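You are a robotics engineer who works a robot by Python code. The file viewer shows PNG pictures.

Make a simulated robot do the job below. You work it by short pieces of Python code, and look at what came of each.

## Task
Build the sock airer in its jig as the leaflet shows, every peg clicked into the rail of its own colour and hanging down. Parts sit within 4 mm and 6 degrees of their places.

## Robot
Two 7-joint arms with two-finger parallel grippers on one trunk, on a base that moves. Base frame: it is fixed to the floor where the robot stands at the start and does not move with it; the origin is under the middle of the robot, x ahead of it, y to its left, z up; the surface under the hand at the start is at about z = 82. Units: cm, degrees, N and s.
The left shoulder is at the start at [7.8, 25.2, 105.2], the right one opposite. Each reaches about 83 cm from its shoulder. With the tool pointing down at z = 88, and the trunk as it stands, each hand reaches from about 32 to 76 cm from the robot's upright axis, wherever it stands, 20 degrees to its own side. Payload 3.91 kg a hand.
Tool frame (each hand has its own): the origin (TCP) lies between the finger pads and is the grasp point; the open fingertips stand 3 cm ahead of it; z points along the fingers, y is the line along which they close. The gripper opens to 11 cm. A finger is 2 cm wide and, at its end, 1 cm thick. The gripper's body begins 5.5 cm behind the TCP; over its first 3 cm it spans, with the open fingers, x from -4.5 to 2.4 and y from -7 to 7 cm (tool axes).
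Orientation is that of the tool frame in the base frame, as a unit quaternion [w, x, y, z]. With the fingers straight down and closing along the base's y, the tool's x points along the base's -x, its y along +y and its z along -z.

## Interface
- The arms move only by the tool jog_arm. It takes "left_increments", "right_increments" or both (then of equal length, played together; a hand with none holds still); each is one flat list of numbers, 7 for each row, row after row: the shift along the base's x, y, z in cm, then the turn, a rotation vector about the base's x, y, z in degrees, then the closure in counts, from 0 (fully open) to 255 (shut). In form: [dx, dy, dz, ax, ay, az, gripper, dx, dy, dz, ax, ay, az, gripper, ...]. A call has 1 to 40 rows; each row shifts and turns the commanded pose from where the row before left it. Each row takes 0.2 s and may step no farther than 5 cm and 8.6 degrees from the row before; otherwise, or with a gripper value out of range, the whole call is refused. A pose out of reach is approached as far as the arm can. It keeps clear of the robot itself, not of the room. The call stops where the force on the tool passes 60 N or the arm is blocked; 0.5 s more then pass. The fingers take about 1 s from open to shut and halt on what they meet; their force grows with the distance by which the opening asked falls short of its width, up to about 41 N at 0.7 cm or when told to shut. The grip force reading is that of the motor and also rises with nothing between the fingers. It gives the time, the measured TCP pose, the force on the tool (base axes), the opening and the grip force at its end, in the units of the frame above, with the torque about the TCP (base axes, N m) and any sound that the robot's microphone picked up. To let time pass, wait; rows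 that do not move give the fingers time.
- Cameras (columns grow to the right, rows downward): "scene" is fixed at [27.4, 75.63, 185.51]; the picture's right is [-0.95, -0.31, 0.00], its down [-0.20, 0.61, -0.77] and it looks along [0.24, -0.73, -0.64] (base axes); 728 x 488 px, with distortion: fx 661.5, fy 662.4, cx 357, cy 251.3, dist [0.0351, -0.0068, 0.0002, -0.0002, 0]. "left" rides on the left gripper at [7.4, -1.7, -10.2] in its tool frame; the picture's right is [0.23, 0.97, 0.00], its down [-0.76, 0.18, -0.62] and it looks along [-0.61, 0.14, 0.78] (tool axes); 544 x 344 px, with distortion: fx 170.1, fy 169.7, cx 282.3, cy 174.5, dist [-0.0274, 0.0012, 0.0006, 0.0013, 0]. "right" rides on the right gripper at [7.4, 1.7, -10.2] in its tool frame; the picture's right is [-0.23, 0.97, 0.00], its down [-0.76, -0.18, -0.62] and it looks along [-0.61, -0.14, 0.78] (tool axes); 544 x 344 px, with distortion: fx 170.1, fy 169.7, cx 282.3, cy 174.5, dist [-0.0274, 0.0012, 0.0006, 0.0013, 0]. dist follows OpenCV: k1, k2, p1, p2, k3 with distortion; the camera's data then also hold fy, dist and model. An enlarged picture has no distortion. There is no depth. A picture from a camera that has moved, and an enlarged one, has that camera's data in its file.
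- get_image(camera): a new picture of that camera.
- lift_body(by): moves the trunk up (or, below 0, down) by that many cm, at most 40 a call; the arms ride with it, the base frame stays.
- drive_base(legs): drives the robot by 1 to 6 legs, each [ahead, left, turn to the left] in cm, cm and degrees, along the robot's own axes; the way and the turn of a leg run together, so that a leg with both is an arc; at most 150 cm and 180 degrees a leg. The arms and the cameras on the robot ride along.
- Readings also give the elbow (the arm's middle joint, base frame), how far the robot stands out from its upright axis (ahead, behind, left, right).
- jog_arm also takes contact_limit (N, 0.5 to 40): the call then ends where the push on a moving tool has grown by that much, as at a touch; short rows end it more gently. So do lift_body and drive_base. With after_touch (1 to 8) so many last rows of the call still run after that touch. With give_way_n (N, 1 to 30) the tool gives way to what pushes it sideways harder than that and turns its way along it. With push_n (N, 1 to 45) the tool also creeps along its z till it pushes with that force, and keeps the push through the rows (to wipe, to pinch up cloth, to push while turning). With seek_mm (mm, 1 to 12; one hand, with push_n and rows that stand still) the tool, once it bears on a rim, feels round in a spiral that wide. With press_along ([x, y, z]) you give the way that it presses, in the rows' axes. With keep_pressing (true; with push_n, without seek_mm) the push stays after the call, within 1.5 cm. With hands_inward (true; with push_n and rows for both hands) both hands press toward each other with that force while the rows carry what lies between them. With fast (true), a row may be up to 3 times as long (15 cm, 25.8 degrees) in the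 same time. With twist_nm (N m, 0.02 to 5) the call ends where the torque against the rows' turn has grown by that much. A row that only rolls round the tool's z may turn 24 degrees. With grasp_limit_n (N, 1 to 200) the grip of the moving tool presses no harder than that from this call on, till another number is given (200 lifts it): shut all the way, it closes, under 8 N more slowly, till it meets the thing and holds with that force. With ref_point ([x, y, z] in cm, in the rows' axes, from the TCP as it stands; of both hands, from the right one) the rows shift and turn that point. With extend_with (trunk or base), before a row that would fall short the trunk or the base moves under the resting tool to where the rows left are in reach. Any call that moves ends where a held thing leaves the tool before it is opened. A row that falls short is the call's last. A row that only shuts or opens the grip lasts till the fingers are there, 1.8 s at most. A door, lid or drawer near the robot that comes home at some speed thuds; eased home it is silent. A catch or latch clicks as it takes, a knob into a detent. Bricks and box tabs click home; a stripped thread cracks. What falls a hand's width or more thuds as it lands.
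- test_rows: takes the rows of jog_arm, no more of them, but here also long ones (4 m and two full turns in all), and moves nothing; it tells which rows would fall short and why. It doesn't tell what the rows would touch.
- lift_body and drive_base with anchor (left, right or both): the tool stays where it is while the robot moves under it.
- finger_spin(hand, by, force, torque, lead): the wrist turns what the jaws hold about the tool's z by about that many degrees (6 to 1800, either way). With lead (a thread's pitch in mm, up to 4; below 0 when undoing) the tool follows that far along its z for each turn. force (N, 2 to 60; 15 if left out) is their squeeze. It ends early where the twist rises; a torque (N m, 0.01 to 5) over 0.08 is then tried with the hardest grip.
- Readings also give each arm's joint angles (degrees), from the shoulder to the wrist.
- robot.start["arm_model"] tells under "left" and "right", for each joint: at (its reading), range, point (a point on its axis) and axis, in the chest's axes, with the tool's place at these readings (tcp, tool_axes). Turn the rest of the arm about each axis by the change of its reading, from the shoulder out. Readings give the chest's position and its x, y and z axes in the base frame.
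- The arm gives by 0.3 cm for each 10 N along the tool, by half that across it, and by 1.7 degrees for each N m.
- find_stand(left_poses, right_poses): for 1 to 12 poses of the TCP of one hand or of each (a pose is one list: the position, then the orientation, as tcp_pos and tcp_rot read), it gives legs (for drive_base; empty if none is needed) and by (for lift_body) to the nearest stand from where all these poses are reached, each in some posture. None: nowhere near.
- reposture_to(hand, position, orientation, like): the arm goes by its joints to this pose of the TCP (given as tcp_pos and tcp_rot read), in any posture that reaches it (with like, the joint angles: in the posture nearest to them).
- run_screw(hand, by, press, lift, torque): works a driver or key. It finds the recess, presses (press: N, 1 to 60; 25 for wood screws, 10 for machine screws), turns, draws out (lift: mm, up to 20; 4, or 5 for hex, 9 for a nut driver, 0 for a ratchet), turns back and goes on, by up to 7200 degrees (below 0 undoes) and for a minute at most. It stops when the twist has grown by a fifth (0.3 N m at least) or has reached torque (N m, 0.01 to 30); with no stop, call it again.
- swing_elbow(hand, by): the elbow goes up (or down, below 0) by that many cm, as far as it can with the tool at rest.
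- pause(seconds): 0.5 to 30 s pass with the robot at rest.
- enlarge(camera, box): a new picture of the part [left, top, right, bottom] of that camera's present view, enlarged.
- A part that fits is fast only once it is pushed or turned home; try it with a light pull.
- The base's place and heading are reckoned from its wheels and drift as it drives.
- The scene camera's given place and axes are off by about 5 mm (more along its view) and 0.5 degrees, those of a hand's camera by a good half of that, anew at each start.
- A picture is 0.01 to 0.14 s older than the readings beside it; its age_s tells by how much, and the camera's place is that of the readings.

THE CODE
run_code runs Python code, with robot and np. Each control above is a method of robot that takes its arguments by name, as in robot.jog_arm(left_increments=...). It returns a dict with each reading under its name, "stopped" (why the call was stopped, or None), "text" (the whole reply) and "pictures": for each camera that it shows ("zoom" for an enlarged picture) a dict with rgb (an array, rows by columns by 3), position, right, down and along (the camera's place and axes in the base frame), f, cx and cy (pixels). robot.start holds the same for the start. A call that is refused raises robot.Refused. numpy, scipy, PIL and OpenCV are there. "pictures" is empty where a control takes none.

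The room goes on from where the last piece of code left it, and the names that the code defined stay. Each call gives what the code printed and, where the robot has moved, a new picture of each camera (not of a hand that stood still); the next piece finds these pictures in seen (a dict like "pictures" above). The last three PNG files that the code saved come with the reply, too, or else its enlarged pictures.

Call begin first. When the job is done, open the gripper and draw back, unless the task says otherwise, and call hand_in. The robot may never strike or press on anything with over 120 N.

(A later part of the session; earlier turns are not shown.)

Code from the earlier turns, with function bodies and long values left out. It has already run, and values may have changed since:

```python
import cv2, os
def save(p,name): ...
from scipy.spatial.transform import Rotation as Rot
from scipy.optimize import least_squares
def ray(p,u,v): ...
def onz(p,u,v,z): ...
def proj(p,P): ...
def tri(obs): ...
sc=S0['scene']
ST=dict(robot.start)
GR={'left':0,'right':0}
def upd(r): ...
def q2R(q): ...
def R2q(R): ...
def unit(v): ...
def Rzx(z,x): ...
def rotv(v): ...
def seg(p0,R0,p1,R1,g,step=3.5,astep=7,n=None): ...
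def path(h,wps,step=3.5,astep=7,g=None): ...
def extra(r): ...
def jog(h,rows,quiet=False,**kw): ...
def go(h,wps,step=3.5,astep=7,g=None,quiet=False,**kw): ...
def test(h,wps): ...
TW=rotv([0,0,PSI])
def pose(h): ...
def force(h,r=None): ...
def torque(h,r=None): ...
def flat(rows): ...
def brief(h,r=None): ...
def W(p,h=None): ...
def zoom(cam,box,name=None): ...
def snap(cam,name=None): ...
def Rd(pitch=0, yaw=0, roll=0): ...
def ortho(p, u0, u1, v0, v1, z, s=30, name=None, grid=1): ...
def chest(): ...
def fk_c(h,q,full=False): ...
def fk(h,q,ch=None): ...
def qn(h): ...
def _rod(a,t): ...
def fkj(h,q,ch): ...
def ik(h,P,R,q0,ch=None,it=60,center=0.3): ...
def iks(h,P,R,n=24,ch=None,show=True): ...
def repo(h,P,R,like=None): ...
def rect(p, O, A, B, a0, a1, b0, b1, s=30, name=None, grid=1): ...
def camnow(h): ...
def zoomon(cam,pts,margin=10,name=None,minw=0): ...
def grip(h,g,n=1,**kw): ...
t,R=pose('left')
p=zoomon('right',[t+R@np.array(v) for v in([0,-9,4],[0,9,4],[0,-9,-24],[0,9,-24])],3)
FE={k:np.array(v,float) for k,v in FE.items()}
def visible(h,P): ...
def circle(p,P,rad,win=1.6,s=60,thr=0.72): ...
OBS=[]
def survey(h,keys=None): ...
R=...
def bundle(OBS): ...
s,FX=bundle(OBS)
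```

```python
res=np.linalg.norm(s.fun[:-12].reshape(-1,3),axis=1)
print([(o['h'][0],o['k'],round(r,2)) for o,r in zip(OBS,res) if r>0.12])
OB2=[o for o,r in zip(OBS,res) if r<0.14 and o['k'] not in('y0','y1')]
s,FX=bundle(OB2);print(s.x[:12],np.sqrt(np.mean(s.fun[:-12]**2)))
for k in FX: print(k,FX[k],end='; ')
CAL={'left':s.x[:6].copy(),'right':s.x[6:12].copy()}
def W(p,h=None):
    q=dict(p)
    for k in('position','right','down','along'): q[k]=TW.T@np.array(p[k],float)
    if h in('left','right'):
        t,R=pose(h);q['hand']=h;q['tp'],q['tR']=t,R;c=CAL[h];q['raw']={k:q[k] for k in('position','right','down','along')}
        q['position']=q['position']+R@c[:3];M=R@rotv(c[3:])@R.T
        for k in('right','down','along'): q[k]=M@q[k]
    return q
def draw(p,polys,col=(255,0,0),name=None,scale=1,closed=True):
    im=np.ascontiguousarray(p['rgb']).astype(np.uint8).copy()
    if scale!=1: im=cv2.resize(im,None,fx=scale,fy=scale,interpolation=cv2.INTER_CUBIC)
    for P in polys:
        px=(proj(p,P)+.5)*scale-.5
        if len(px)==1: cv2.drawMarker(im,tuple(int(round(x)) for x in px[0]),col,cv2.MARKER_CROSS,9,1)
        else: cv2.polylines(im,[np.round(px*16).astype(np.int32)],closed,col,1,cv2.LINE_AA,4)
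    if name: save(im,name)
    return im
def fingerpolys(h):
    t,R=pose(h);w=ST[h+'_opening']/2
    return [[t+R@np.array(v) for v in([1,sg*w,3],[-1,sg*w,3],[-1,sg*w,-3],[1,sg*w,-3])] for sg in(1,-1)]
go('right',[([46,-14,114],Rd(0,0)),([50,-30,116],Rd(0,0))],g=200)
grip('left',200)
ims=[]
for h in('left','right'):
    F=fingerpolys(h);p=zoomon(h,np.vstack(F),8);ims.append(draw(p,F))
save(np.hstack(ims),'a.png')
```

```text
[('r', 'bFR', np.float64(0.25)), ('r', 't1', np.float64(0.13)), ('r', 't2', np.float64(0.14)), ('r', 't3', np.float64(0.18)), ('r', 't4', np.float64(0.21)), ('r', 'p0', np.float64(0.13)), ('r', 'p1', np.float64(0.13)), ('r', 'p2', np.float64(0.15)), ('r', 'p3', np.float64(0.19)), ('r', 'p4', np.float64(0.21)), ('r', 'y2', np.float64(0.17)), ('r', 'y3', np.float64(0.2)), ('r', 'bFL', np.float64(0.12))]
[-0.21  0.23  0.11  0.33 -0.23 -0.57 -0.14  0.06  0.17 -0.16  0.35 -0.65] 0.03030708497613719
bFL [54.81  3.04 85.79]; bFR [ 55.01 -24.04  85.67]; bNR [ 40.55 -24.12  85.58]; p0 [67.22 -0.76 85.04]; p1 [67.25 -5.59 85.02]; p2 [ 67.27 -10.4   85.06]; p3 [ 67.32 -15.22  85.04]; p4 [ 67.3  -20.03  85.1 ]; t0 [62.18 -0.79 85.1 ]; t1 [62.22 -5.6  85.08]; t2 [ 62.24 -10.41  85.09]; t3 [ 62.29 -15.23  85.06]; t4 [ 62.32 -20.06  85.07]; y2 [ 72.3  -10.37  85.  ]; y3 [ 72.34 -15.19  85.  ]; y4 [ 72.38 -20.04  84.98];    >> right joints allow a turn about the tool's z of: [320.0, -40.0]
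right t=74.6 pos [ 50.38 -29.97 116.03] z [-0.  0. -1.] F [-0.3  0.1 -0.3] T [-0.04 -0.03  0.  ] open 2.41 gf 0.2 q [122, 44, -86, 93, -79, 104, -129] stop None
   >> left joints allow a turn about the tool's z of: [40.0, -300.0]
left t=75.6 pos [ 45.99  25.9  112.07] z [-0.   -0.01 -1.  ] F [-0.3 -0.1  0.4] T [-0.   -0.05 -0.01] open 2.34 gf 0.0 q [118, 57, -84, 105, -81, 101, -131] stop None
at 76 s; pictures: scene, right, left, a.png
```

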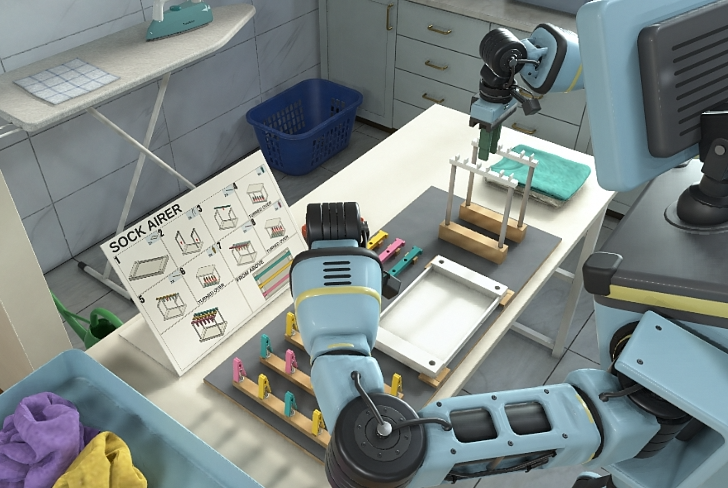

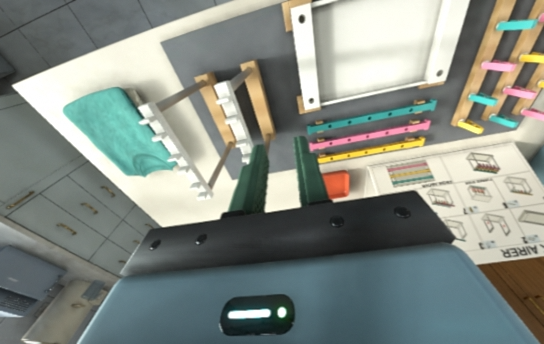

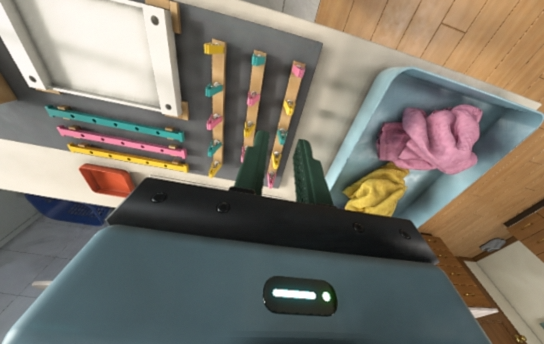

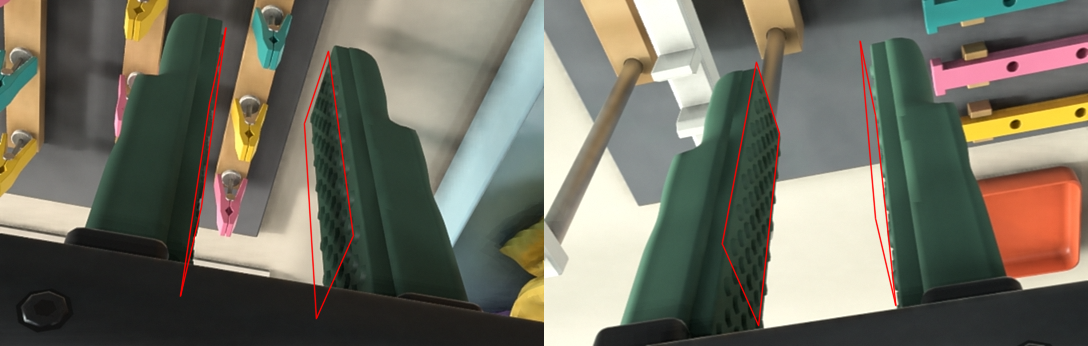

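```python
FOBS=[]
for h,uv in(('left',(277.5,34.5)),('right',(270.5,55))):
    F=fingerpolys(h);p=zoomon(h,np.vstack(F),8)
    d=np.array([(uv[0]-p['cx'])/p['f'],(uv[1]-p['cy'])/p['f'],1]);raw=p['raw']
    FOBS.append(dict(h=h,cp=p['tR'].T@(raw['position']-p['tp']),d=p['tR'].T@np.stack([raw['right'],raw['down'],raw['along']],1)@unit(d)))
for k in FX: FE[k]=FX[k].copy()
FE['bNL']=FX['bNR']+FX['bFL']-FX['bFR']
for k in('y0','y1'): FE[k]=FX['p'+k[1]]+FX['y2']-FX['p2']
def survey(h,keys=None):
    upd(robot.pause(seconds=0.8));out=[]
    for k in keys or FE:
        P=FE[k]
        if not visible(h,P): continue
        p=zoomon(h,[P],0,minw=90)
        rad=0.65 if k[0]=='b' else 0.43
        X,r,res,con=circle(p,P,rad)
        if res<0.03 and abs(r/rad-1)<0.15 and con>0.25:
            d=X-p['position'];dc=np.array([d@p['right'],d@p['down'],d@p['along']]);raw=p['raw']
            OBS.append(dict(h=h,k=k,tp=p['tp'],tR=p['tR'],cp=raw['position'],cR=np.stack([raw['right'],raw['down'],raw['along']],1),d=unit(dc)))
            out.append(X-P)
    print(len(out),np.mean(out,0) if out else None)
grip('right',0,quiet=True)
go('right',[([50,-12,114],Rd(0,0))],quiet=True)
for P,R in [([48,-10,106],Rd(0,-45)),([50,-10,102],Rd(0,-90)),([50,-8,102],Rd(0,-135)),([52,-10,102],Rd(0,-180)),([48,-10,104],Rd(0,-90)),([42,-8,104],Rd(0,0)),([52,-10,96],Rd(35,0)),([44,-10,104],Rd(-20,0))]:
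    go('right',[(P,R)],quiet=True);survey('right')
def bundle(OBS):
    keys=sorted({o['k'] for o in OBS});ix={k:i for i,k in enumerate(keys)}
    def f(x):
        out=[];Rc={'left':rotv(x[3:6]),'right':rotv(x[9:12])}
        for o in OBS:
            c=x[:6] if o['h']=='left' else x[6:12]
            X=x[12+3*ix[o['k']]:15+3*ix[o['k']]]
            cp=o['cp']+o['tR']@c[:3]; d=o['tR']@Rc[o['h']]@o['tR'].T@o['cR']@o['d']
            w=X-cp; out+=list(w-d*(w@d))
        for o in FOBS:
            c=x[:6] if o['h']=='left' else x[6:12];d=Rc[o['h']]@o['d'];w=np.array([1,0,3])-o['cp']-c[:3];e=w-d*(w@d);out+=[e[0]*.5,e[1]*3]
        return np.r_[out,x[:12]*0.03]
    x0=np.r_[np.zeros(12),np.concatenate([FE[k] for k in keys])]
    s=least_squares(f,x0,loss='soft_l1',f_scale=0.08)
    return s,{k:s.x[12+3*i:15+3*i] for k,i in ix.items()}
s,FX=bundle(OBS);print(s.x[:12],np.sqrt(np.mean(s.fun[:-16]**2)),s.fun[-16:-12])
for k in FX: print(k,FX[k],sum(o['k']==k for o in OBS),end='; ')
res=s.fun[:-16].reshape(-1,3);from collections import defaultdict
D=defaultdict(list)
for o,r_ in zip(OBS,res): D[(o['h'],tuple(o['tp'].round(1)))].append(r_)
for k in D: print(k[0],np.array(k[1]),len(D[k]),np.mean(D[k],0),np.std(D[k],0))
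save(snap('scene'),'a.png')
```

```text
>> right joints allow a turn about the tool's z of: [320.0, -40.0]
   >> right joints allow a turn about the tool's z of: [310.0, -60.0]
   >> right joints allow a turn about the tool's z of: [260.0, -110.0]
14 [0.04 0.16 0.  ]
   >> right joints allow a turn about the tool's z of: [190.0, -150.0]
13 [ 0.17 -0.1   0.  ]
   >> right joints allow a turn about the tool's z of: [150.0, -190.0]
6 [ 0.11 -0.28  0.  ]
   >> right joints allow a turn about the tool's z of: [110.0, -230.0]
4 [ 0.18 -0.11  0.  ]
   >> right joints allow a turn about the tool's z of: [190.0, -150.0]
13 [ 0.14 -0.02  0.  ]
   >> right joints allow a turn about the tool's z of: [270.0, -70.0]
6 [-0.08  0.08  0.  ]
   >> right joints allow a turn about the tool's z of: [290.0, -110.0]
17 [ 0.19 -0.05  0.  ]
   >> right joints allow a turn about the tool's z of: [310.0, -60.0]
1 [-0.01  0.07  0.  ]
[-0.22  0.23  0.14  0.29 -0.23 -0.26 -0.07  0.01  0.39 -0.13  0.03 -0.53] 0.048552148141248634 [-0.04  0.14  0.01 -0.28]
bFL [54.89  2.98 85.81] 12; bFR [ 54.94 -23.97  85.78] 16; bNR [ 40.55 -24.01  85.67] 10; p0 [67.23 -0.88 85.11] 9; p1 [67.24 -5.7  85.1 ] 13; p2 [ 67.22 -10.51  85.12] 12; p3 [ 67.19 -15.27  85.17] 14; p4 [ 67.17 -20.06  85.21] 13; t0 [62.23 -0.86 85.11] 16; t1 [62.23 -5.67 85.11] 18; t2 [ 62.24 -10.48  85.12] 19; t3 [ 62.22 -15.27  85.14] 17; t4 [ 62.23 -20.08  85.14] 14; y0 [72.2  -0.95 85.12] 4; y1 [72.24 -5.71 85.1 ] 8; y2 [ 72.22 -10.5   85.1 ] 10; y3 [ 72.17 -15.25  85.16] 12; y4 [ 72.16 -20.04  85.19] 9; left [ 48.1  -8.  110.1] 8 [0.04 0.01 0.02] [0.02 0.02 0.01]
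left [ 54.9  -6.2 101.8] 9 [ 0.01  0.04 -0.01] [0.01 0.01 0.01]
left [ 44.2 -10.  112.1] 12 [-0.    0.06  0.  ] [0.01 0.01 0.01]
left [ 57.8 -12.1  97.8] 16 [-0.01 -0.05 -0.01] [0.01 0.02 0.01]
left [ 54.2   2.  102.3] 14 [-0.01 -0.05  0.03] [0.01 0.01 0.01]
left [ 56.   -9.7 103.9] 8 [-0.01 -0.07  0.  ] [0.01 0.01 0.03]
right [ 45.8 -12.4 110. ] 18 [-0.04  0.05 -0.03] [0.02 0.02 0.01]
right [ 55.   -9.9 102.4] 16 [0.01 0.01 0.01] [0.01 0.02 0.01]
right [ 58.2 -10.   98. ] 16 [0.07 0.17 0.06] [0.02 0.02 0.05]
right [ 54.1 -12.1 103.9] 13 [-0.   -0.05 -0.  ] [0.01 0.02 0.01]
right [ 51.5 -10.8 106.3] 22 [-0.01 -0.06 -0.02] [0.01 0.02 0.01]
right [ 48.1 -10.2 105.8] 14 [ 0.02 -0.09  0.04] [0.02 0.01 0.03]
right [ 50.1 -10.  102.1] 13 [-0.01  0.04 -0.01] [0.02 0.02 0.01]
right [ 50.   -8.  101.9] 6 [-0.01  0.11 -0.07] [0.02 0.02 0.02]
right [ 52.   -9.9 102. ] 4 [-0.11  0.02 -0.01] [0.01 0.01 0.01]
right [ 48.  -10.1 103.8] 13 [ 0.01 -0.01  0.01] [0.01 0.01 0.01]
right [ 42.   -7.9 104. ] 6 [ 0.04 -0.04  0.05] [0.02 0.01 0.02]
right [ 51.8 -10.1  96. ] 17 [-0.02  0.01 -0.04] [0.02 0.02 0.02]
right [ 44.1  -9.9 104.3] 1 [ 0.01 -0.   -0.  ] [0. 0. 0.]
at 102 s; pictures: scene, right, a.png
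```

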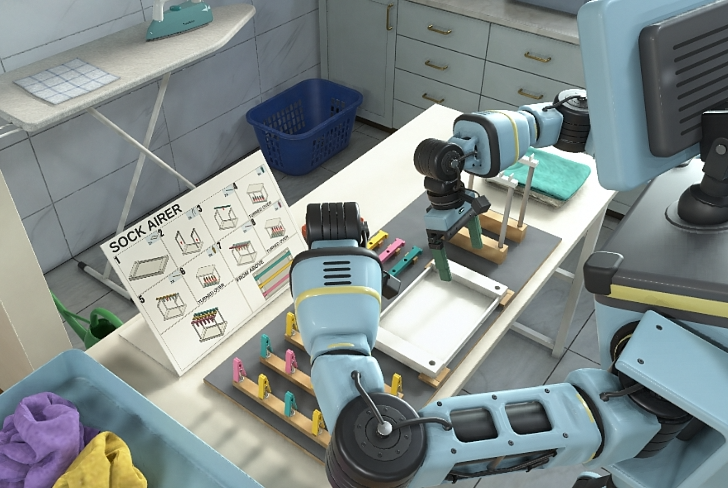

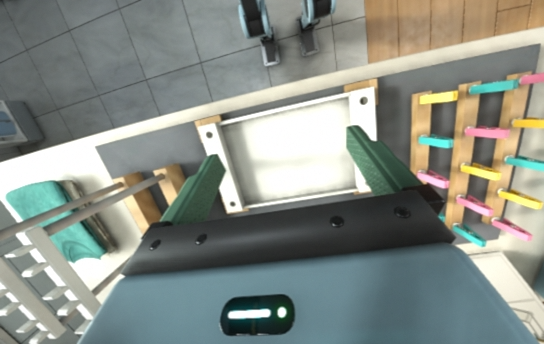

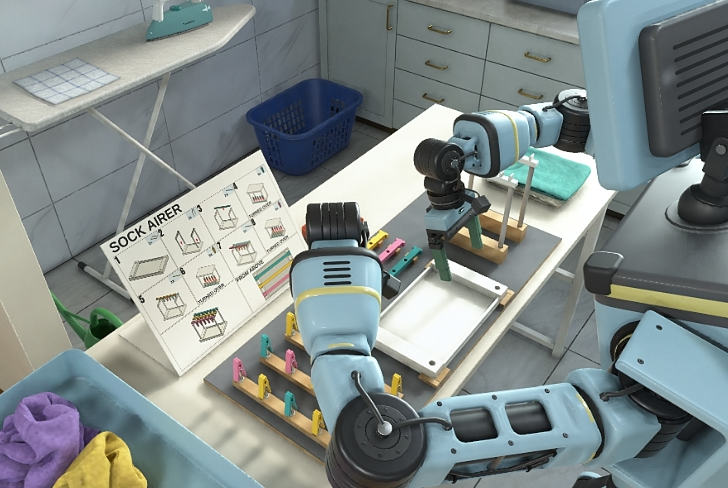

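```python
CAL={'left':s.x[:6].copy(),'right':s.x[6:12].copy()}
for k in FX: FE[k]=FX[k].copy()
FE['bNL']=FX['bNR']+FX['bFL']-FX['bFR']
go('right',[([48,-14,116],Rd(0,0)),([48,-41,118],Rd(0,0))])
go('left',[([36,34,114],Rd(0,0))])
upd(robot.pause(seconds=0.8))
SO=[]
for k,P in FE.items():
    p=zoomon('scene',[P],0,minw=120)
    rad=0.65 if k[0]=='b' else 0.43
    X,r,res,con=circle(p,P,rad,win=2.2)
    print(k,X-P,round(r,2),round(res,3),round(con,2))
    if res<0.04 and abs(r/rad-1)<0.2 and con>0.2: SO.append((P,unit(X-p['position'])))
p0=W(sc)
save(snap('scene'),'a.png')
```

```text
>> right joints allow a turn about the tool's z of: [310.0, -30.0]
right t=104.6 pos [ 47.87 -40.71 118.05] z [ 0.  0. -1.] F [ 0.2 -0.3  0. ] T [-0.01 -0.06  0.04] open 10.96 gf 0.1 q [124, 58, -85, 94, -80, 108, -141] stop None
   >> left joints allow a turn about the tool's z of: [30.0, -300.0]
left t=105.9 pos [ 35.68  33.88 113.87] z [ 0.  0. -1.] F [ 0.3  0.2 -0.4] T [ 0.06 -0.01 -0.01] open 2.34 gf 0.1 q [118, 79, -80, 121, -77, 106, -136] stop None
bFL [-1.56  1.55  0.  ] 0.6 0.149 0.16
bFR [0.12 0.65 0.  ] 0.65 0.007 0.68
bNL [0.44 0.63 0.  ] 0.65 0.007 0.63
bNR [0.19 0.76 0.  ] 0.65 0.007 0.66
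t0 [ 1.58 -1.66  0.  ] 0.44 0.102 0.16
t1 [-1.48  0.09  0.  ] 0.36 0.121 0.57
t2 [1.29 1.36 0.  ] 0.34 0.123 0.36
t3 [0.28 0.46 0.  ] 0.39 0.089 0.52
t4 [0.17 0.51 0.  ] 0.44 0.007 0.78
p0 [-1.07  0.73  0.  ] 0.48 0.097 0.52
p1 [0.61 0.46 0.  ] 0.34 0.111 0.51
p2 [-1.56 -0.87  0.  ] 0.47 0.084 0.25
p3 [-1.09 -1.36  0.  ] 0.51 0.106 0.95
p4 [0.19 0.51 0.  ] 0.44 0.006 0.69
y0 [0.39 0.35 0.  ] 0.44 0.007 0.74
y1 [1.65 0.49 0.  ] 0.4 0.107 0.58
y2 [ 1.57 -1.4   0.  ] 0.38 0.116 0.94
y3 [ 1.4  -1.08  0.  ] 0.42 0.11 0.33
y4 [0.2  0.41 0.  ] 0.44 0.007 0.71
at 107 s; pictures: scene, right, left, a.png
```

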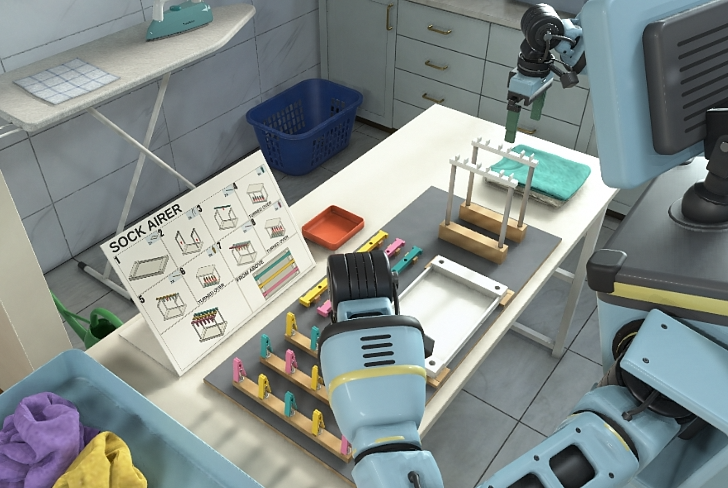

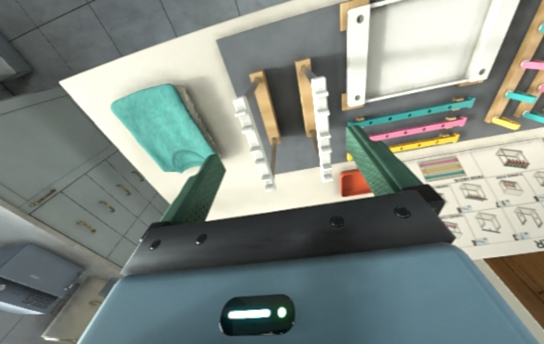

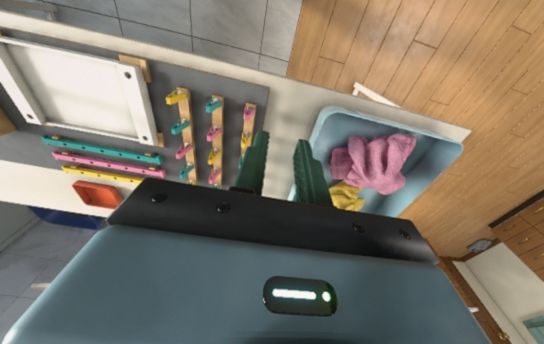

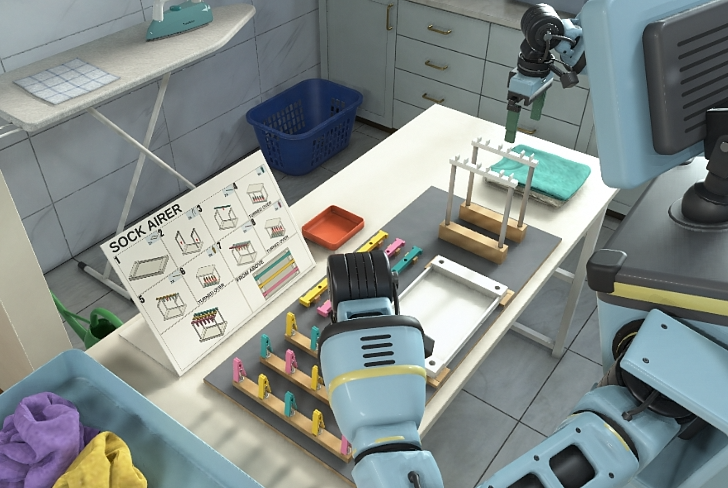

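```python
def fs(x):
    out=[]
    for P,d in SO:
        w=P-p0['position']-x[:3];dd=rotv(x[3:])@d;out+=list((w-dd*(w@dd))/0.05)
    return np.r_[out,x[:3]/0.8,x[3:]/0.6]
o=least_squares(fs,np.zeros(6));CAL['scene']=o.x;print(o.x,np.abs(o.fun[:-6]).max()*0.05)
_W0=W
def W(p,h=None):
    q=_W0(p,h)
    if h=='scene':
        c=CAL['scene'];q['position']=q['position']+c[:3]
        for k in('right','down','along'): q[k]=rotv(c[3:])@q[k]
    return q
ps=zoom('scene',[425,125,545,275],'a.png')
pr=zoom('right',[225,55,345,200],'b.png')
```

```text
[-0.76 -0.39 -0.05 -0.23  0.17  0.43] 0.022851473656672283
at 107 s; pictures: a.png, b.png
```

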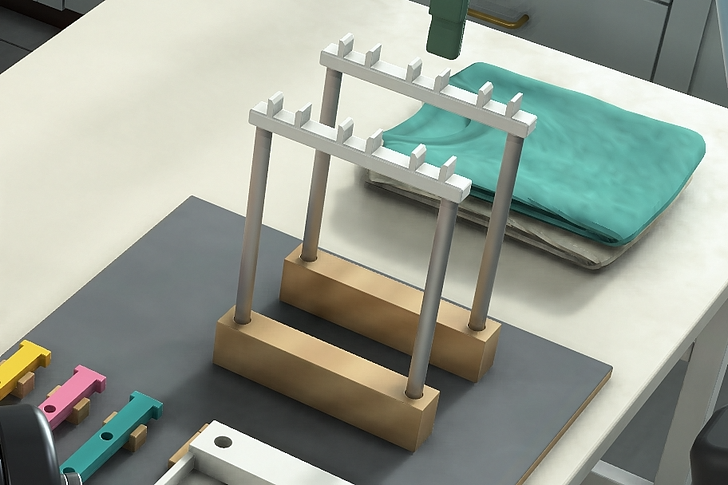

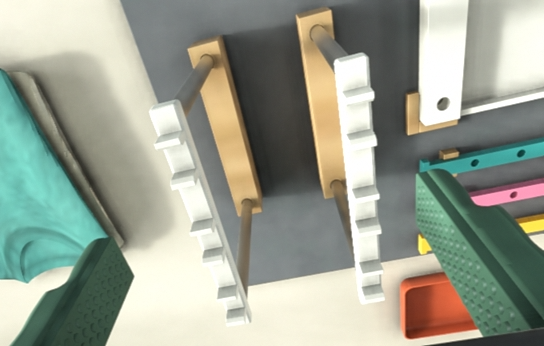

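```python
print('A near top left',tri([(ps,463,192),(pr,364,56)]))
print('A far top left',tri([(ps,249,111),(pr,382,296)]))
print('B near top left',tri([(ps,528,125),(pr,175,103)]))
print('B far top left',tri([(ps,321,52),(pr,246,319)]))
print('A near leg hole',tri([(ps,414,394),(pr,318,34)]),'far',tri([(ps,242,320),(pr,338,186)]))
print('B near leg hole',tri([(ps,477,326),(pr,207,61)]),'far',tri([(ps,309,259),(pr,247,205)]))
ps2=zoom('scene',[440,140,530,200])
X=tri([(ps,463,192),(pr,364,56)])[0]
rect(ps2,[0,X[1],0],[1,0,0],[0,0,1],38,58,98,108,45,'a.png');
ortho(pr,38,58,-50,-32,X[2],40,'b.png');
```

```text
A near top left (array([ 45.06, -34.89, 105.33]), [0.04, 0.04])
A far top left (array([ 61.28, -34.7 , 105.37]), [0.11, 0.11])
B near top left (array([ 45.07, -44.8 , 105.51]), [0.03, 0.03])
B far top left (array([ 61.52, -45.23, 105.09]), [0.08, 0.08])
A near leg hole (array([ 46.04, -35.46,  87.1 ]), [0.03, 0.03]) far (array([ 60.45, -35.35,  87.21]), [0.11, 0.11])
B near leg hole (array([ 45.97, -45.53,  87.09]), [0.06, 0.06]) far (array([ 60.59, -45.66,  86.88]), [0.14, 0.14])
at 107 s; pictures: a.png, b.png
```

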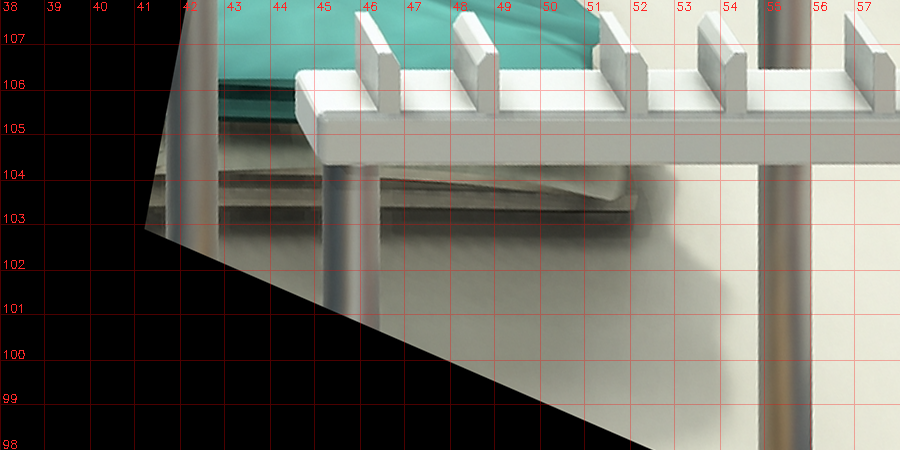

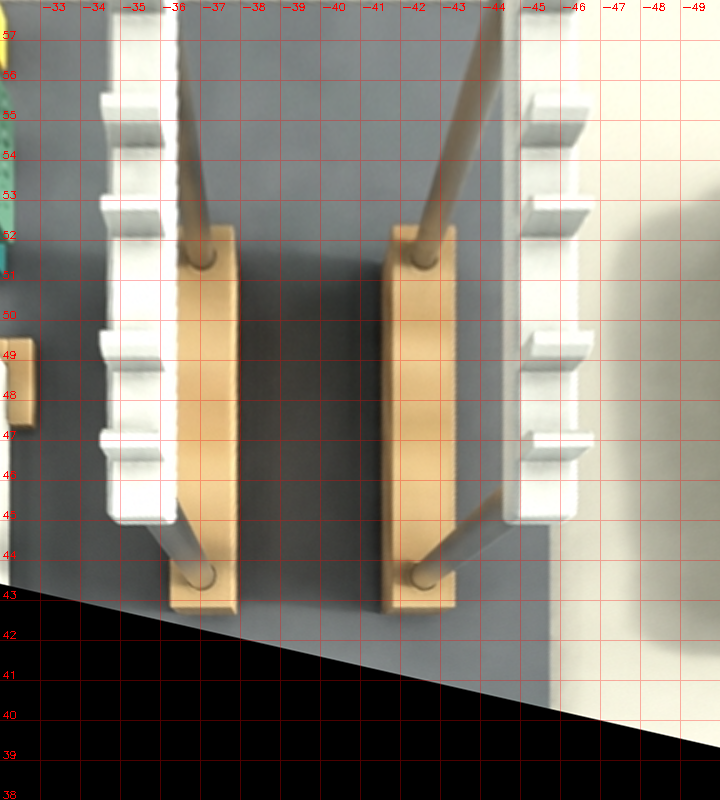

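```python
def perr(h,P,R):
    p,Rr=pose(h);return np.array(P,float)-p,np.degrees(Rot.from_matrix(R@Rr.T).as_rotvec())
def fine(h,P,R,tol=0.04,atol=0.25,n=3,verbose=False,**kw):
    for i in range(n):
        e,a=perr(h,P,R)
        if verbose: print('  err',e,a)
        if np.linalg.norm(e)<tol and np.linalg.norm(a)<atol: break
        rows=seg(*pose(h),P,R,GR[h],2,4)+[[0,0,0,0,0,0,GR[h]]]
        r=jog(h,rows,quiet=True,**kw)
        if r['stopped']: break
    if verbose: print('  end',*perr(h,P,R))
def extra(r):
    ks=('time:','left_','right_','trunk travel','robot x','stands out','chest ','left joints allow','right joints allow')
    L=[l for l in r['text'].split('\n') if l.strip() and not l.startswith(ks)]
    if L: print('   >>',' | '.join(L))
def cnt(w): return int(round(255*(1-w/11.)))
go('right',[([53.2,-35.45,112],Rd(0,0.2))],g=cnt(4.5))
fine('right',[53.2,-35.45,112],Rd(0,0.2),verbose=True)
F=fingerpolys('right');pr=zoom('right',[215,20,345,200])
ortho(pr,42,62,-41,-30,105.5,40,'b.png');save(pr,'a.png')
```

```text
right t=107.7 pos [ 53.36 -35.84 111.98] z [-0. -0. -1.] F [-0.6  0.2 -0.9] T [ 0.01 -0.01  0.  ] open 4.52 gf 0.1 q [117, 48, -87, 86, -84, 100, -141] stop None
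  err [-0.16  0.39  0.02] [ 0.15 -0.21 -0.11]
  err [-0.01 -0.2   0.  ] [ 0.02 -0.11 -0.11]
  err [-0.08  0.11  0.  ] [-0.17  0.32  0.34]
  end [0.14 0.05 0.13] [ 0.11  0.02 -0.24]
at 110 s; pictures: scene, right, b.png, a.png
```

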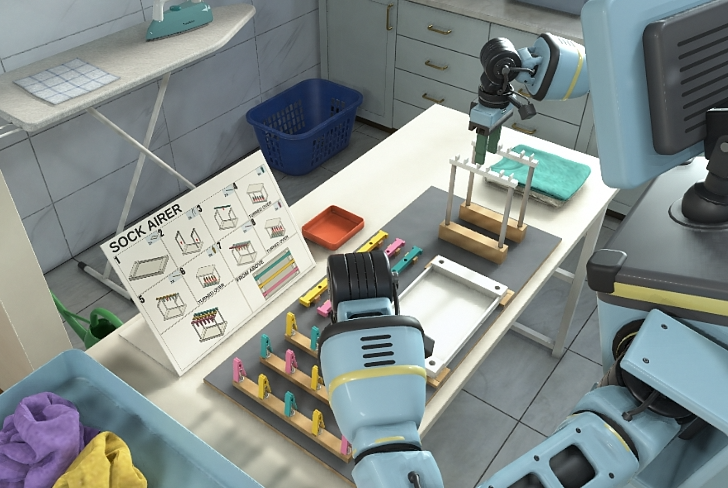

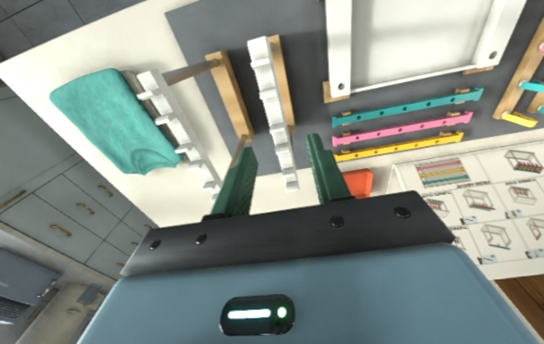

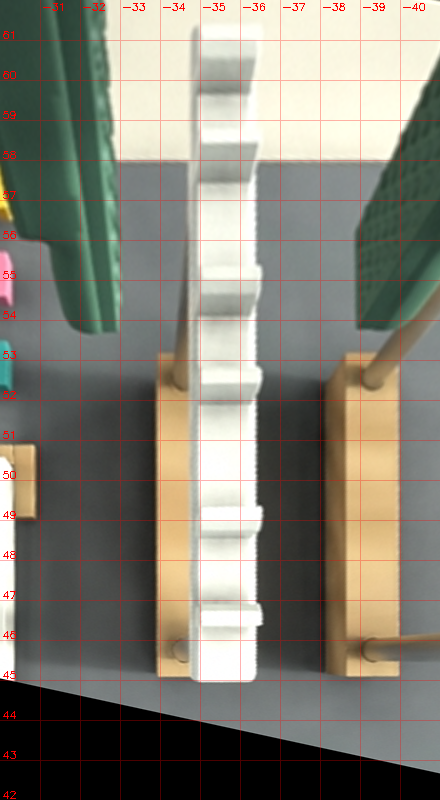

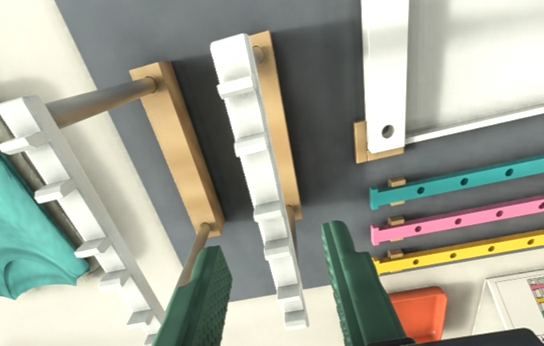

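```python
def camerr(h,k):
    P=FE[k];p=zoomon(h,[P],0,minw=90);X,r,res,con=circle(p,P,0.65 if k[0]=='b' else 0.43);return (X-P)[:2]
for d in [(0,0,0),(0,0,0),(0,0.1,0),(0,0.1,0),(0,0.1,0),(0,-0.1,0),(0,-0.1,0),(0,-0.1,0),(0.1,0,0),(0.1,0,0),(-0.2,0,0),(0,0,1),(0,0,-1),(0,0,0)]:
    jog('right',[list(d)+[0,0,0,GR['right']]],quiet=True)
    a=perr('right',[53.2,-35.45,112],Rd(0,0.2));t1=ST['time']
    upd(robot.pause(seconds=0.5));b=perr('right',[53.2,-35.45,112],Rd(0,0.2))
    print(d,t1,-a[0],-a[1],'|',-b[0],-b[1],'cam',camerr('right','bFR'),qn('right'))
save(snap('right'),'a.png')
```

```text
(0, 0, 0) 109.9 [-0.13 -0.04 -0.14] [-0.11 -0.02  0.24] | [-0.13 -0.03 -0.15] [-0.11 -0.02  0.24] cam [-0.22 -0.13] [ 116.6   48.1  -87.1   87.6  -84.3  100.  -139.9]
(0, 0, 0) 110.7 [-0.13 -0.03 -0.15] [-0.11 -0.02  0.24] | [-0.13 -0.03 -0.15] [-0.11 -0.02  0.24] cam [-0.22 -0.14] [ 116.6   48.1  -87.1   87.6  -84.3  100.  -139.9]
(0, 0.1, 0) 111.7 [-0.13  0.19 -0.06] [-0.11 -0.02  0.24] | [-0.13  0.19 -0.07] [-0.11 -0.02  0.24] cam [-0.1  -0.15] [ 116.6   47.9  -87.1   87.6  -84.3   99.9 -139.8]
(0, 0.1, 0) 112.7 [-0.05  0.28 -0.1 ] [-0.11 -0.02  0.24] | [-0.05  0.28 -0.11] [-0.11 -0.02  0.24] cam [-0.18 -0.05] [ 116.6   47.7  -87.1   87.4  -84.3   99.9 -139.8]
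(0, 0.1, 0) 113.6 [-0.11  0.35 -0.1 ] [-0.11 -0.02  0.24] | [-0.1   0.36 -0.11] [-0.11 -0.02  0.24] cam [-0.16 -0.08] [ 116.5   47.5  -87.1   87.4  -84.3   99.9 -139.6]
(0, -0.1, 0) 114.4 [-0.11  0.35 -0.11] [-0.11 -0.02  0.24] | [-0.11  0.35 -0.11] [-0.11 -0.02  0.24] cam [-0.16 -0.09] [ 116.5   47.5  -87.1   87.4  -84.3   99.9 -139.6]
(0, -0.1, 0) 115.4 [-0.09  0.34 -0.  ] [-0.09 -0.13  0.24] | [-0.09  0.35 -0.  ] [-0.11 -0.02  0.24] cam [-0.28 -0.06] [ 116.6   47.7  -87.    87.3  -84.3  100.1 -139.8]
(0, -0.1, 0) 116.4 [-0.04  0.21 -0.02] [-0.11 -0.02  0.24] | [-0.04  0.21 -0.02] [-0.11 -0.02  0.24] cam [-0.08  0.02] [ 116.6   47.9  -87.    87.4  -84.3  100.1 -139.9]
(0.1, 0, 0) 117.4 [ 0.    0.14 -0.08] [-0.11 -0.02  0.24] | [-0.    0.16 -0.07] [-0.11 -0.02  0.24] cam [-0.13  0.02] [ 116.5   47.7  -87.1   87.   -84.4  100.  -140.2]
(0.1, 0, 0) 118.6 [ 0.14  0.13 -0.13] [-0.09 -0.13  0.24] | [ 0.16  0.12 -0.14] [-0.09 -0.13  0.24] cam [-0.16 -0.09] [ 118.7   47.7  -89.4   87.   -83.1   99.1 -140.2]
(-0.2, 0, 0) 119.6 [-0.    0.19 -0.13] [-0.11 -0.02  0.24] | [ 0.01  0.18 -0.13] [-0.11 -0.02  0.24] cam [-0.06 -0.05] [ 118.7   47.9  -89.3   87.4  -83.1   99.1 -140. ]
(0, 0, 1) 120.7 [-0.12  0.3   0.97] [-0.11 -0.02  0.24] | [-0.12  0.28  0.96] [-0.11 -0.02  0.24] cam [-0.07 -0.1 ] [ 119.5   47.6  -88.9   87.1  -82.6  100.2 -139.9]
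(0, 0, -1) 121.9 [ 0.08  0.19 -0.1 ] [-0.11 -0.02  0.24] | [ 0.11  0.21 -0.12] [-0.11 -0.02  0.24] cam [-0.23 -0.09] [ 118.5   47.7  -89.1   87.3  -83.2   99.2 -140. ]
(0, 0, 0) 122.6 [ 0.11  0.21 -0.11] [-0.11 -0.02  0.24] | [ 0.1   0.22 -0.1 ] [-0.11 -0.02  0.24] cam [-0.23 -0.1 ] [ 118.5   47.7  -89.1   87.3  -83.2   99.2 -140. ]
at 123 s; pictures: scene, a.png
```

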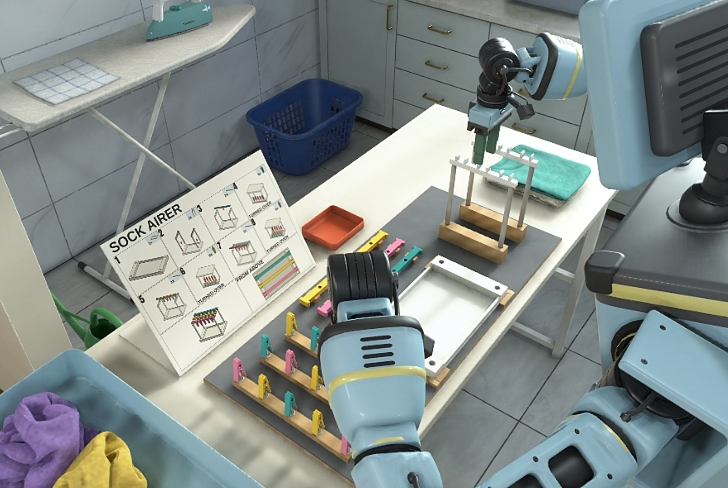

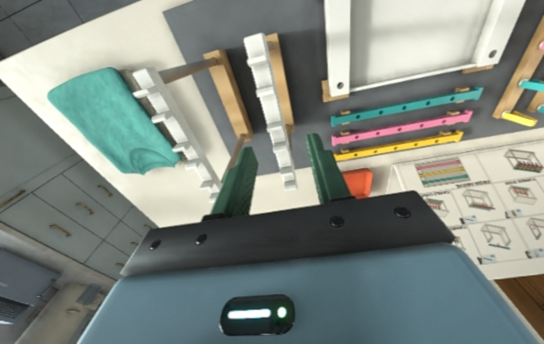

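```python
CMD={h:list(pose(h)) for h in('left','right')}
def path(h,wps,step=3.5,astep=7,g=None):
    p,R=CMD[h];rows=[]
    if g is None:g=GR[h]
    for w in wps:
        p1=p if w[0] is None else np.array(w[0],float); R1=R if (len(w)<2 or w[1] is None) else w[1]
        rows+=seg(p,R,p1,R1,g,step,astep);p,R=p1,R1
    return rows
def sync(h): CMD[h]=list(pose(h))
def track(h,rows,r,kw):
    p,R=CMD[h]
    for w in rows: p=p+np.array(w[:3]);R=rotv(w[3:6])@R
    pm,Rm=pose(h);a=Rot.from_matrix(Rm@R.T).as_rotvec()
    special=any(k in kw for k in('push_n','give_way_n','ref_point','extend_with'))
    if r['stopped'] or special or 'out of reach' in r['text'] or np.linalg.norm(pm-p)>1.5 or np.linalg.norm(a)>0.08: sync(h);return
    k=0.3 if np.linalg.norm(force(h))<3.5 and np.linalg.norm(np.array(rows)[:,:6])>0 else 0
    CMD[h]=[p+k*(pm-p),Rot.from_rotvec(k*a).as_matrix()@R]
def jog(h,rows,quiet=False,**kw):
    r=None
    for i in range(0,len(rows),40):
        part=rows[i:i+40]
        r=upd(robot.jog_arm(**{h+'_increments':flat(part)},**kw))
        GR[h]=part[-1][6];track(h,part,r,kw);extra(r)
        if r['stopped'] or 'out of reach' in r['text']: break
    if not quiet or r['stopped']: brief(h,r)
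    return r
def fine(h,P,R,tol=0.1,atol=0.4,n=2,verbose=False,**kw):
    for i in range(n):
        e,a=perr(h,P,R)
        if np.linalg.norm(e)<tol and np.linalg.norm(a)<atol: break
        r=jog(h,path(h,[(P,R)],2,4)+[[0,0,0,0,0,0,GR[h]]],quiet=True,**kw)
        if r['stopped']: break
    if verbose: print('  end',*perr(h,P,R))
def repo(h,P,R,like=None):
    kw=dict(hand=h,position=[float(x) for x in TW@np.array(P,float)],orientation=R2q(TW@R))
    if like is not None: kw['like']=[float(x) for x in like]
    r=upd(robot.reposture_to(**kw));extra(r);brief(h,r);sync(h);return r
def rel(h,d,step=1.0,**kw): return go(h,[(CMD[h][0]+np.array(d,float),None)],step=step,**kw)
PA=np.array([53.2,-35.55,105.6])
go('right',[(PA,Rd(0,0.2))],step=1.5,contact_limit=6)
fine('right',PA,Rd(0,0.2),verbose=True)
grip('right',255,n=3)
```

```text
right t=126.0 pos [ 53.07 -35.83 105.39] z [ 0. -0. -1.] F [-0.3  0.2  0. ] T [0.01 0.   0.  ] open 4.52 gf 0.1 q [112, 50, -91, 90, -87, 93, -140] stop None
  end [ 0.03  0.03 -0.13] [-0.09 -0.13  0.23]
right t=128.6 pos [ 53.17 -35.59 105.73] z [-0. -0. -1.] F [0.3 0.2 0.4] T [-0.02 -0.04  0.02] open 1.55 gf 40.6 q [112, 49, -90, 90, -87, 93, -140] stop None
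at 129 s; pictures: scene, right
```

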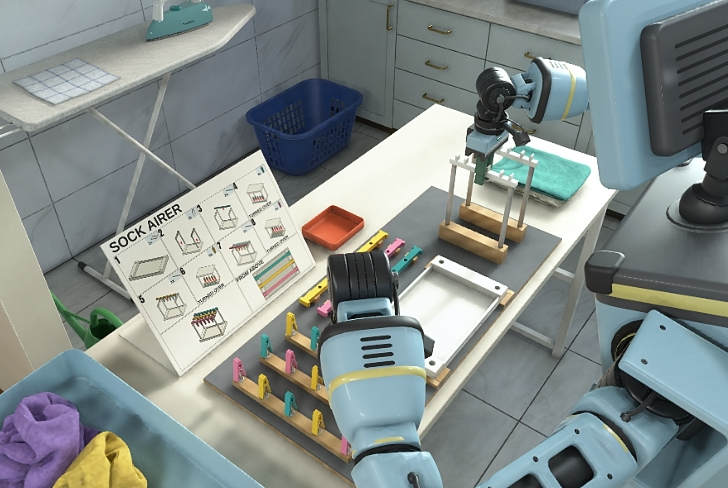

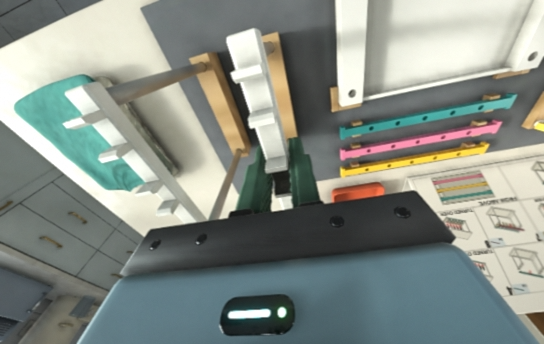

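```python
GRASP_A=pose('right')
rel('right',[0,0,3],step=0.5,contact_limit=12)
if not ST['stopped']: rel('right',[0,0,4],step=0.7,contact_limit=12)
r=upd(robot.pause(seconds=1));brief('right')
ps=zoom('scene',[410,110,545,275],'a.png')
```

```text
right t=130.2 pos [ 53.15 -35.69 108.72] z [-0.  0. -1.] F [-0.3 -0.1 -1.5] T [ 0.    0.   -0.01] open 1.55 gf 41.1 q [115, 49, -89, 88, -85, 96, -140] stop None
right t=132.3 pos [ 52.92 -35.65 112.85] z [-0.  0. -1.] F [-0.5  0.  -0.9] T [ 0.02 -0.03  0.  ] open 1.55 gf 40.8 q [120, 48, -90, 87, -82, 100, -140] stop None
right t=133.3 pos [ 52.92 -35.66 112.85] z [-0.  0. -1.] F [-0.7 -0.2 -0.8] T [-0.01 -0.01  0.02] open 1.55 gf 40.9 q [120, 48, -90, 87, -82, 100, -140] stop None
at 133 s; pictures: scene, right, a.png
```

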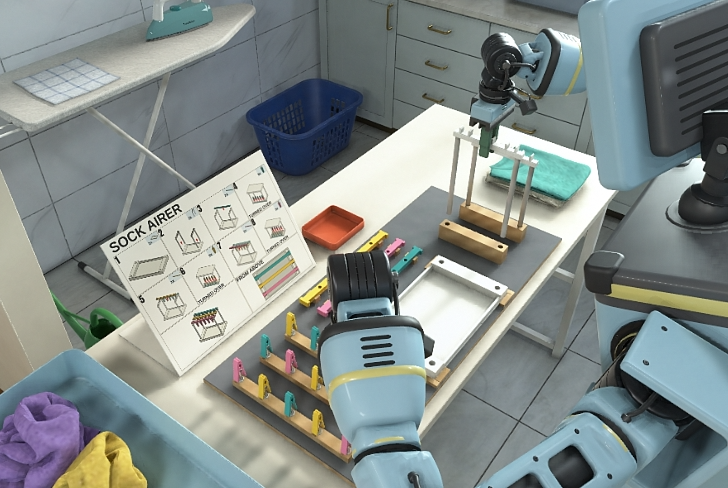

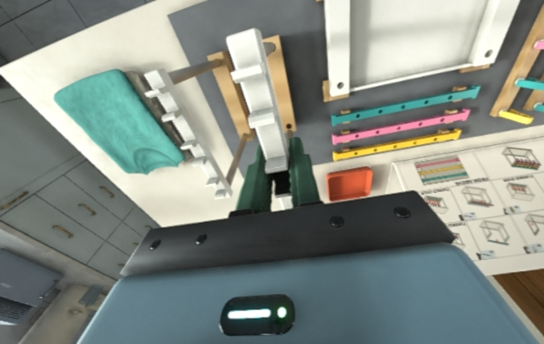

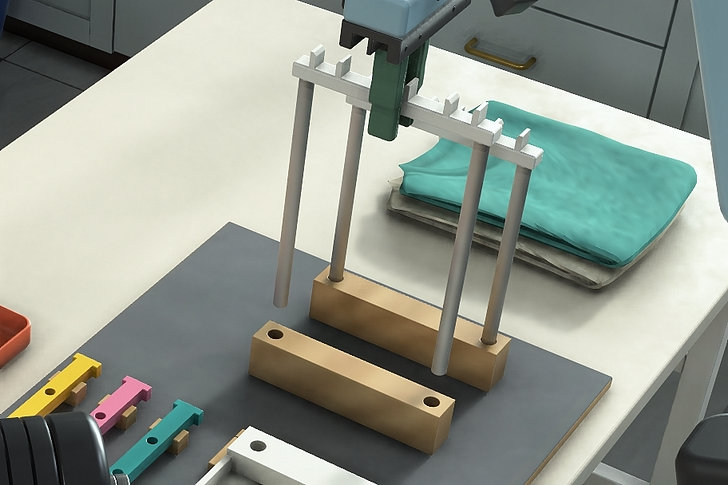

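```python
for P in([46.04,-35.46,87.1],[60.45,-35.4,87.1]):
    p=zoomon('scene',[P],0,minw=120);print(circle(p,np.array(P),0.66))
t,R=pose('right')
def ony(p,u,v,y):
    o,d=ray(p,u,v); return o+d*(y-o[1])/d[1]
print(ony(ps,439.5,371,-35.5),ony(ps,280.5,302.5,-35.5))
BL=(FE['bFL']+FE['bNL'])/2;BR=(FE['bFR']+FE['bNR'])/2;print(BL,BR)
go('left',[([46,24,108],rotv([-30,0,0])@Rd(0,0))],g=0)
go('right',[([47.7,-20,113],Rd(0,0.2)),([BL[0],BL[1],112],Rd(0,0.2))],step=2.5)
```

```text
(array([ 46.06, -35.5 ,  87.1 ]), np.float64(0.6585774754956844), np.float64(0.006551207600477006), np.float64(0.7342388301306785))
(array([ 60.46, -35.53,  87.1 ]), np.float64(0.6545017072582318), np.float64(0.0071469556510876525), np.float64(0.766975949599377))
[ 45.86 -35.5   90.32] [ 60.29 -35.5   90.45]
[47.7   2.96 85.75] [ 47.74 -23.99  85.73]
left t=134.9 pos [ 45.96  24.22 108.61] z [-0.   -0.5  -0.87] F [ 0.1 -0.5  0.6] T [ 0.01  0.03 -0.01] open 10.99 gf 0.1 q [109, 66, -84, 104, -64, 78, -144] stop None
right t=138.9 pos [ 47.78   3.29 111.89] z [-0.  0. -1.] F [ 1.3  0.8 -1. ] T [ 0.01  0.03 -0.01] open 1.55 gf 41.5 q [120, -3, -88, 70, -79, 95, -106] stop None
at 139 s; pictures: scene, right, left, 478_zoom.png, 479_zoom.png
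```

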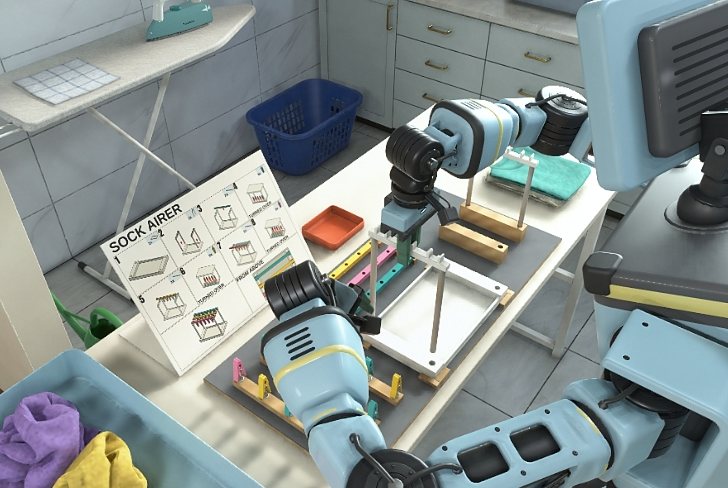

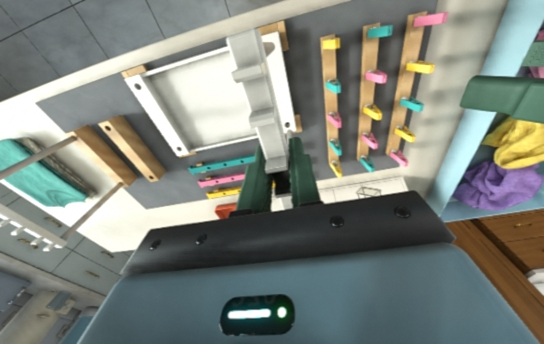

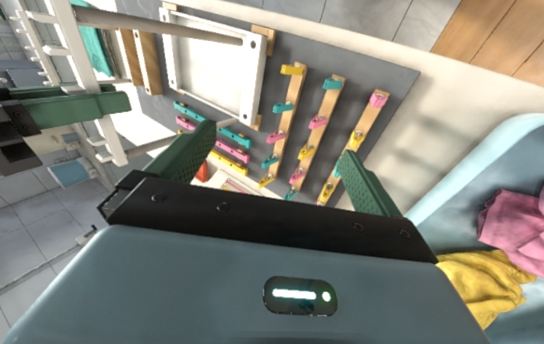

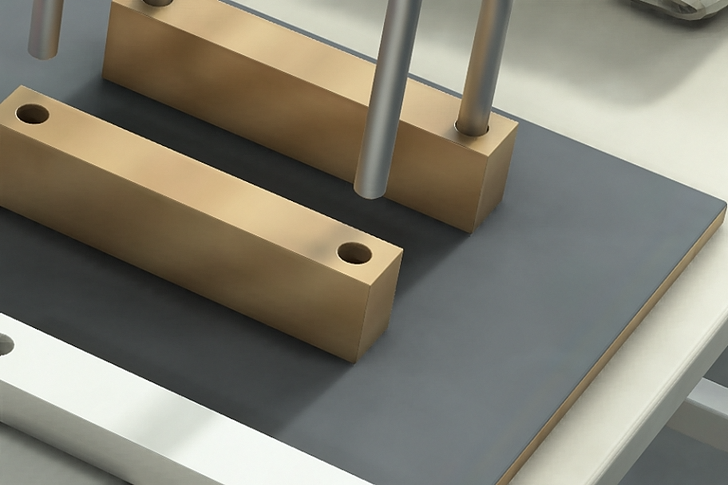

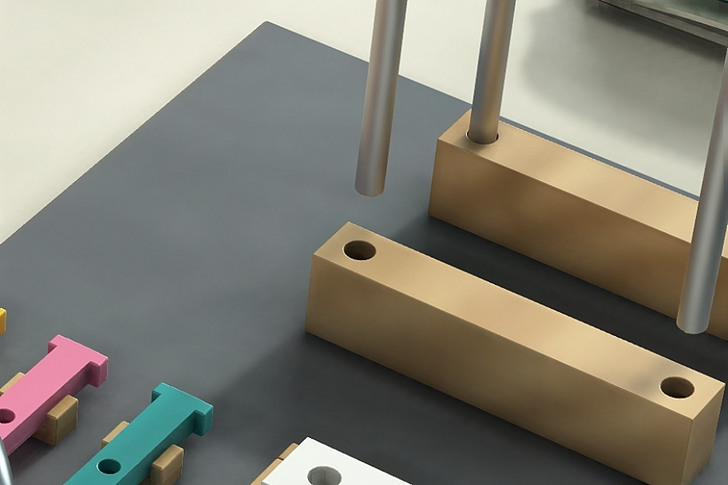

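```python
PT=np.array([47.6,2.93,108.7])
go('right',[(PT,Rd(0,0.2))],step=1.0,contact_limit=5);fine('right',PT,Rd(0,0.2),verbose=True)
go('left',[([46,20,102],rotv([-30,0,0])@Rd(0,0))])
upd(robot.pause(seconds=0.8))
def ring(P,r,n=24,A=(1,0,0),B=(0,1,0)):
    th=np.linspace(0,2*np.pi,n,endpoint=False);return np.array(P)+r*(np.outer(np.cos(th),A)+np.outer(np.sin(th),B))
def legcheck(cams,keys,dz=0.5):
    rows=[]
    for c in cams:
        ims=[]
        for k in keys:
            P=FE[k];p=zoomon(c,[P],0,minw=90 if c!='scene' else 120)
            im=draw(p,[ring(P,0.65),ring(P+[0,0,dz],0.6),[P+[0,0,dz],P+[0,0,3]]],scale=2)
            cx,cy=(proj(p,P+[0,0,.6])[0]*2).astype(int)
            im=cv2.copyMakeBorder(im,200,200,200,200,0)[cy+50:cy+350,cx+50:cx+350];ims.append(im)
        rows.append(np.hstack(ims))
    save(np.vstack(rows),'a.png')
legcheck(['left','scene'],['bNL','bFL'])
```

```text
right t=140.6 pos [ 47.58   3.01 108.72] z [-0. -0. -1.] F [ 0.2  0.1 -1.2] T [ 0.01 -0.03  0.  ] open 1.55 gf 40.7 q [117, -2, -90, 73, -81, 92, -105] stop None
  end [ 0.02 -0.08 -0.02] [ 0.02 -0.11  0.23]
left t=141.6 pos [ 46.21  20.08 102.1 ] z [-0.   -0.5  -0.87] F [ 0.6  0.2 -0.4] T [-0.01  0.04 -0.02] open 10.99 gf 0.0 q [102, 62, -86, 106, -70, 70, -141] stop None
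at 142 s; pictures: scene, right, left, a.png
```

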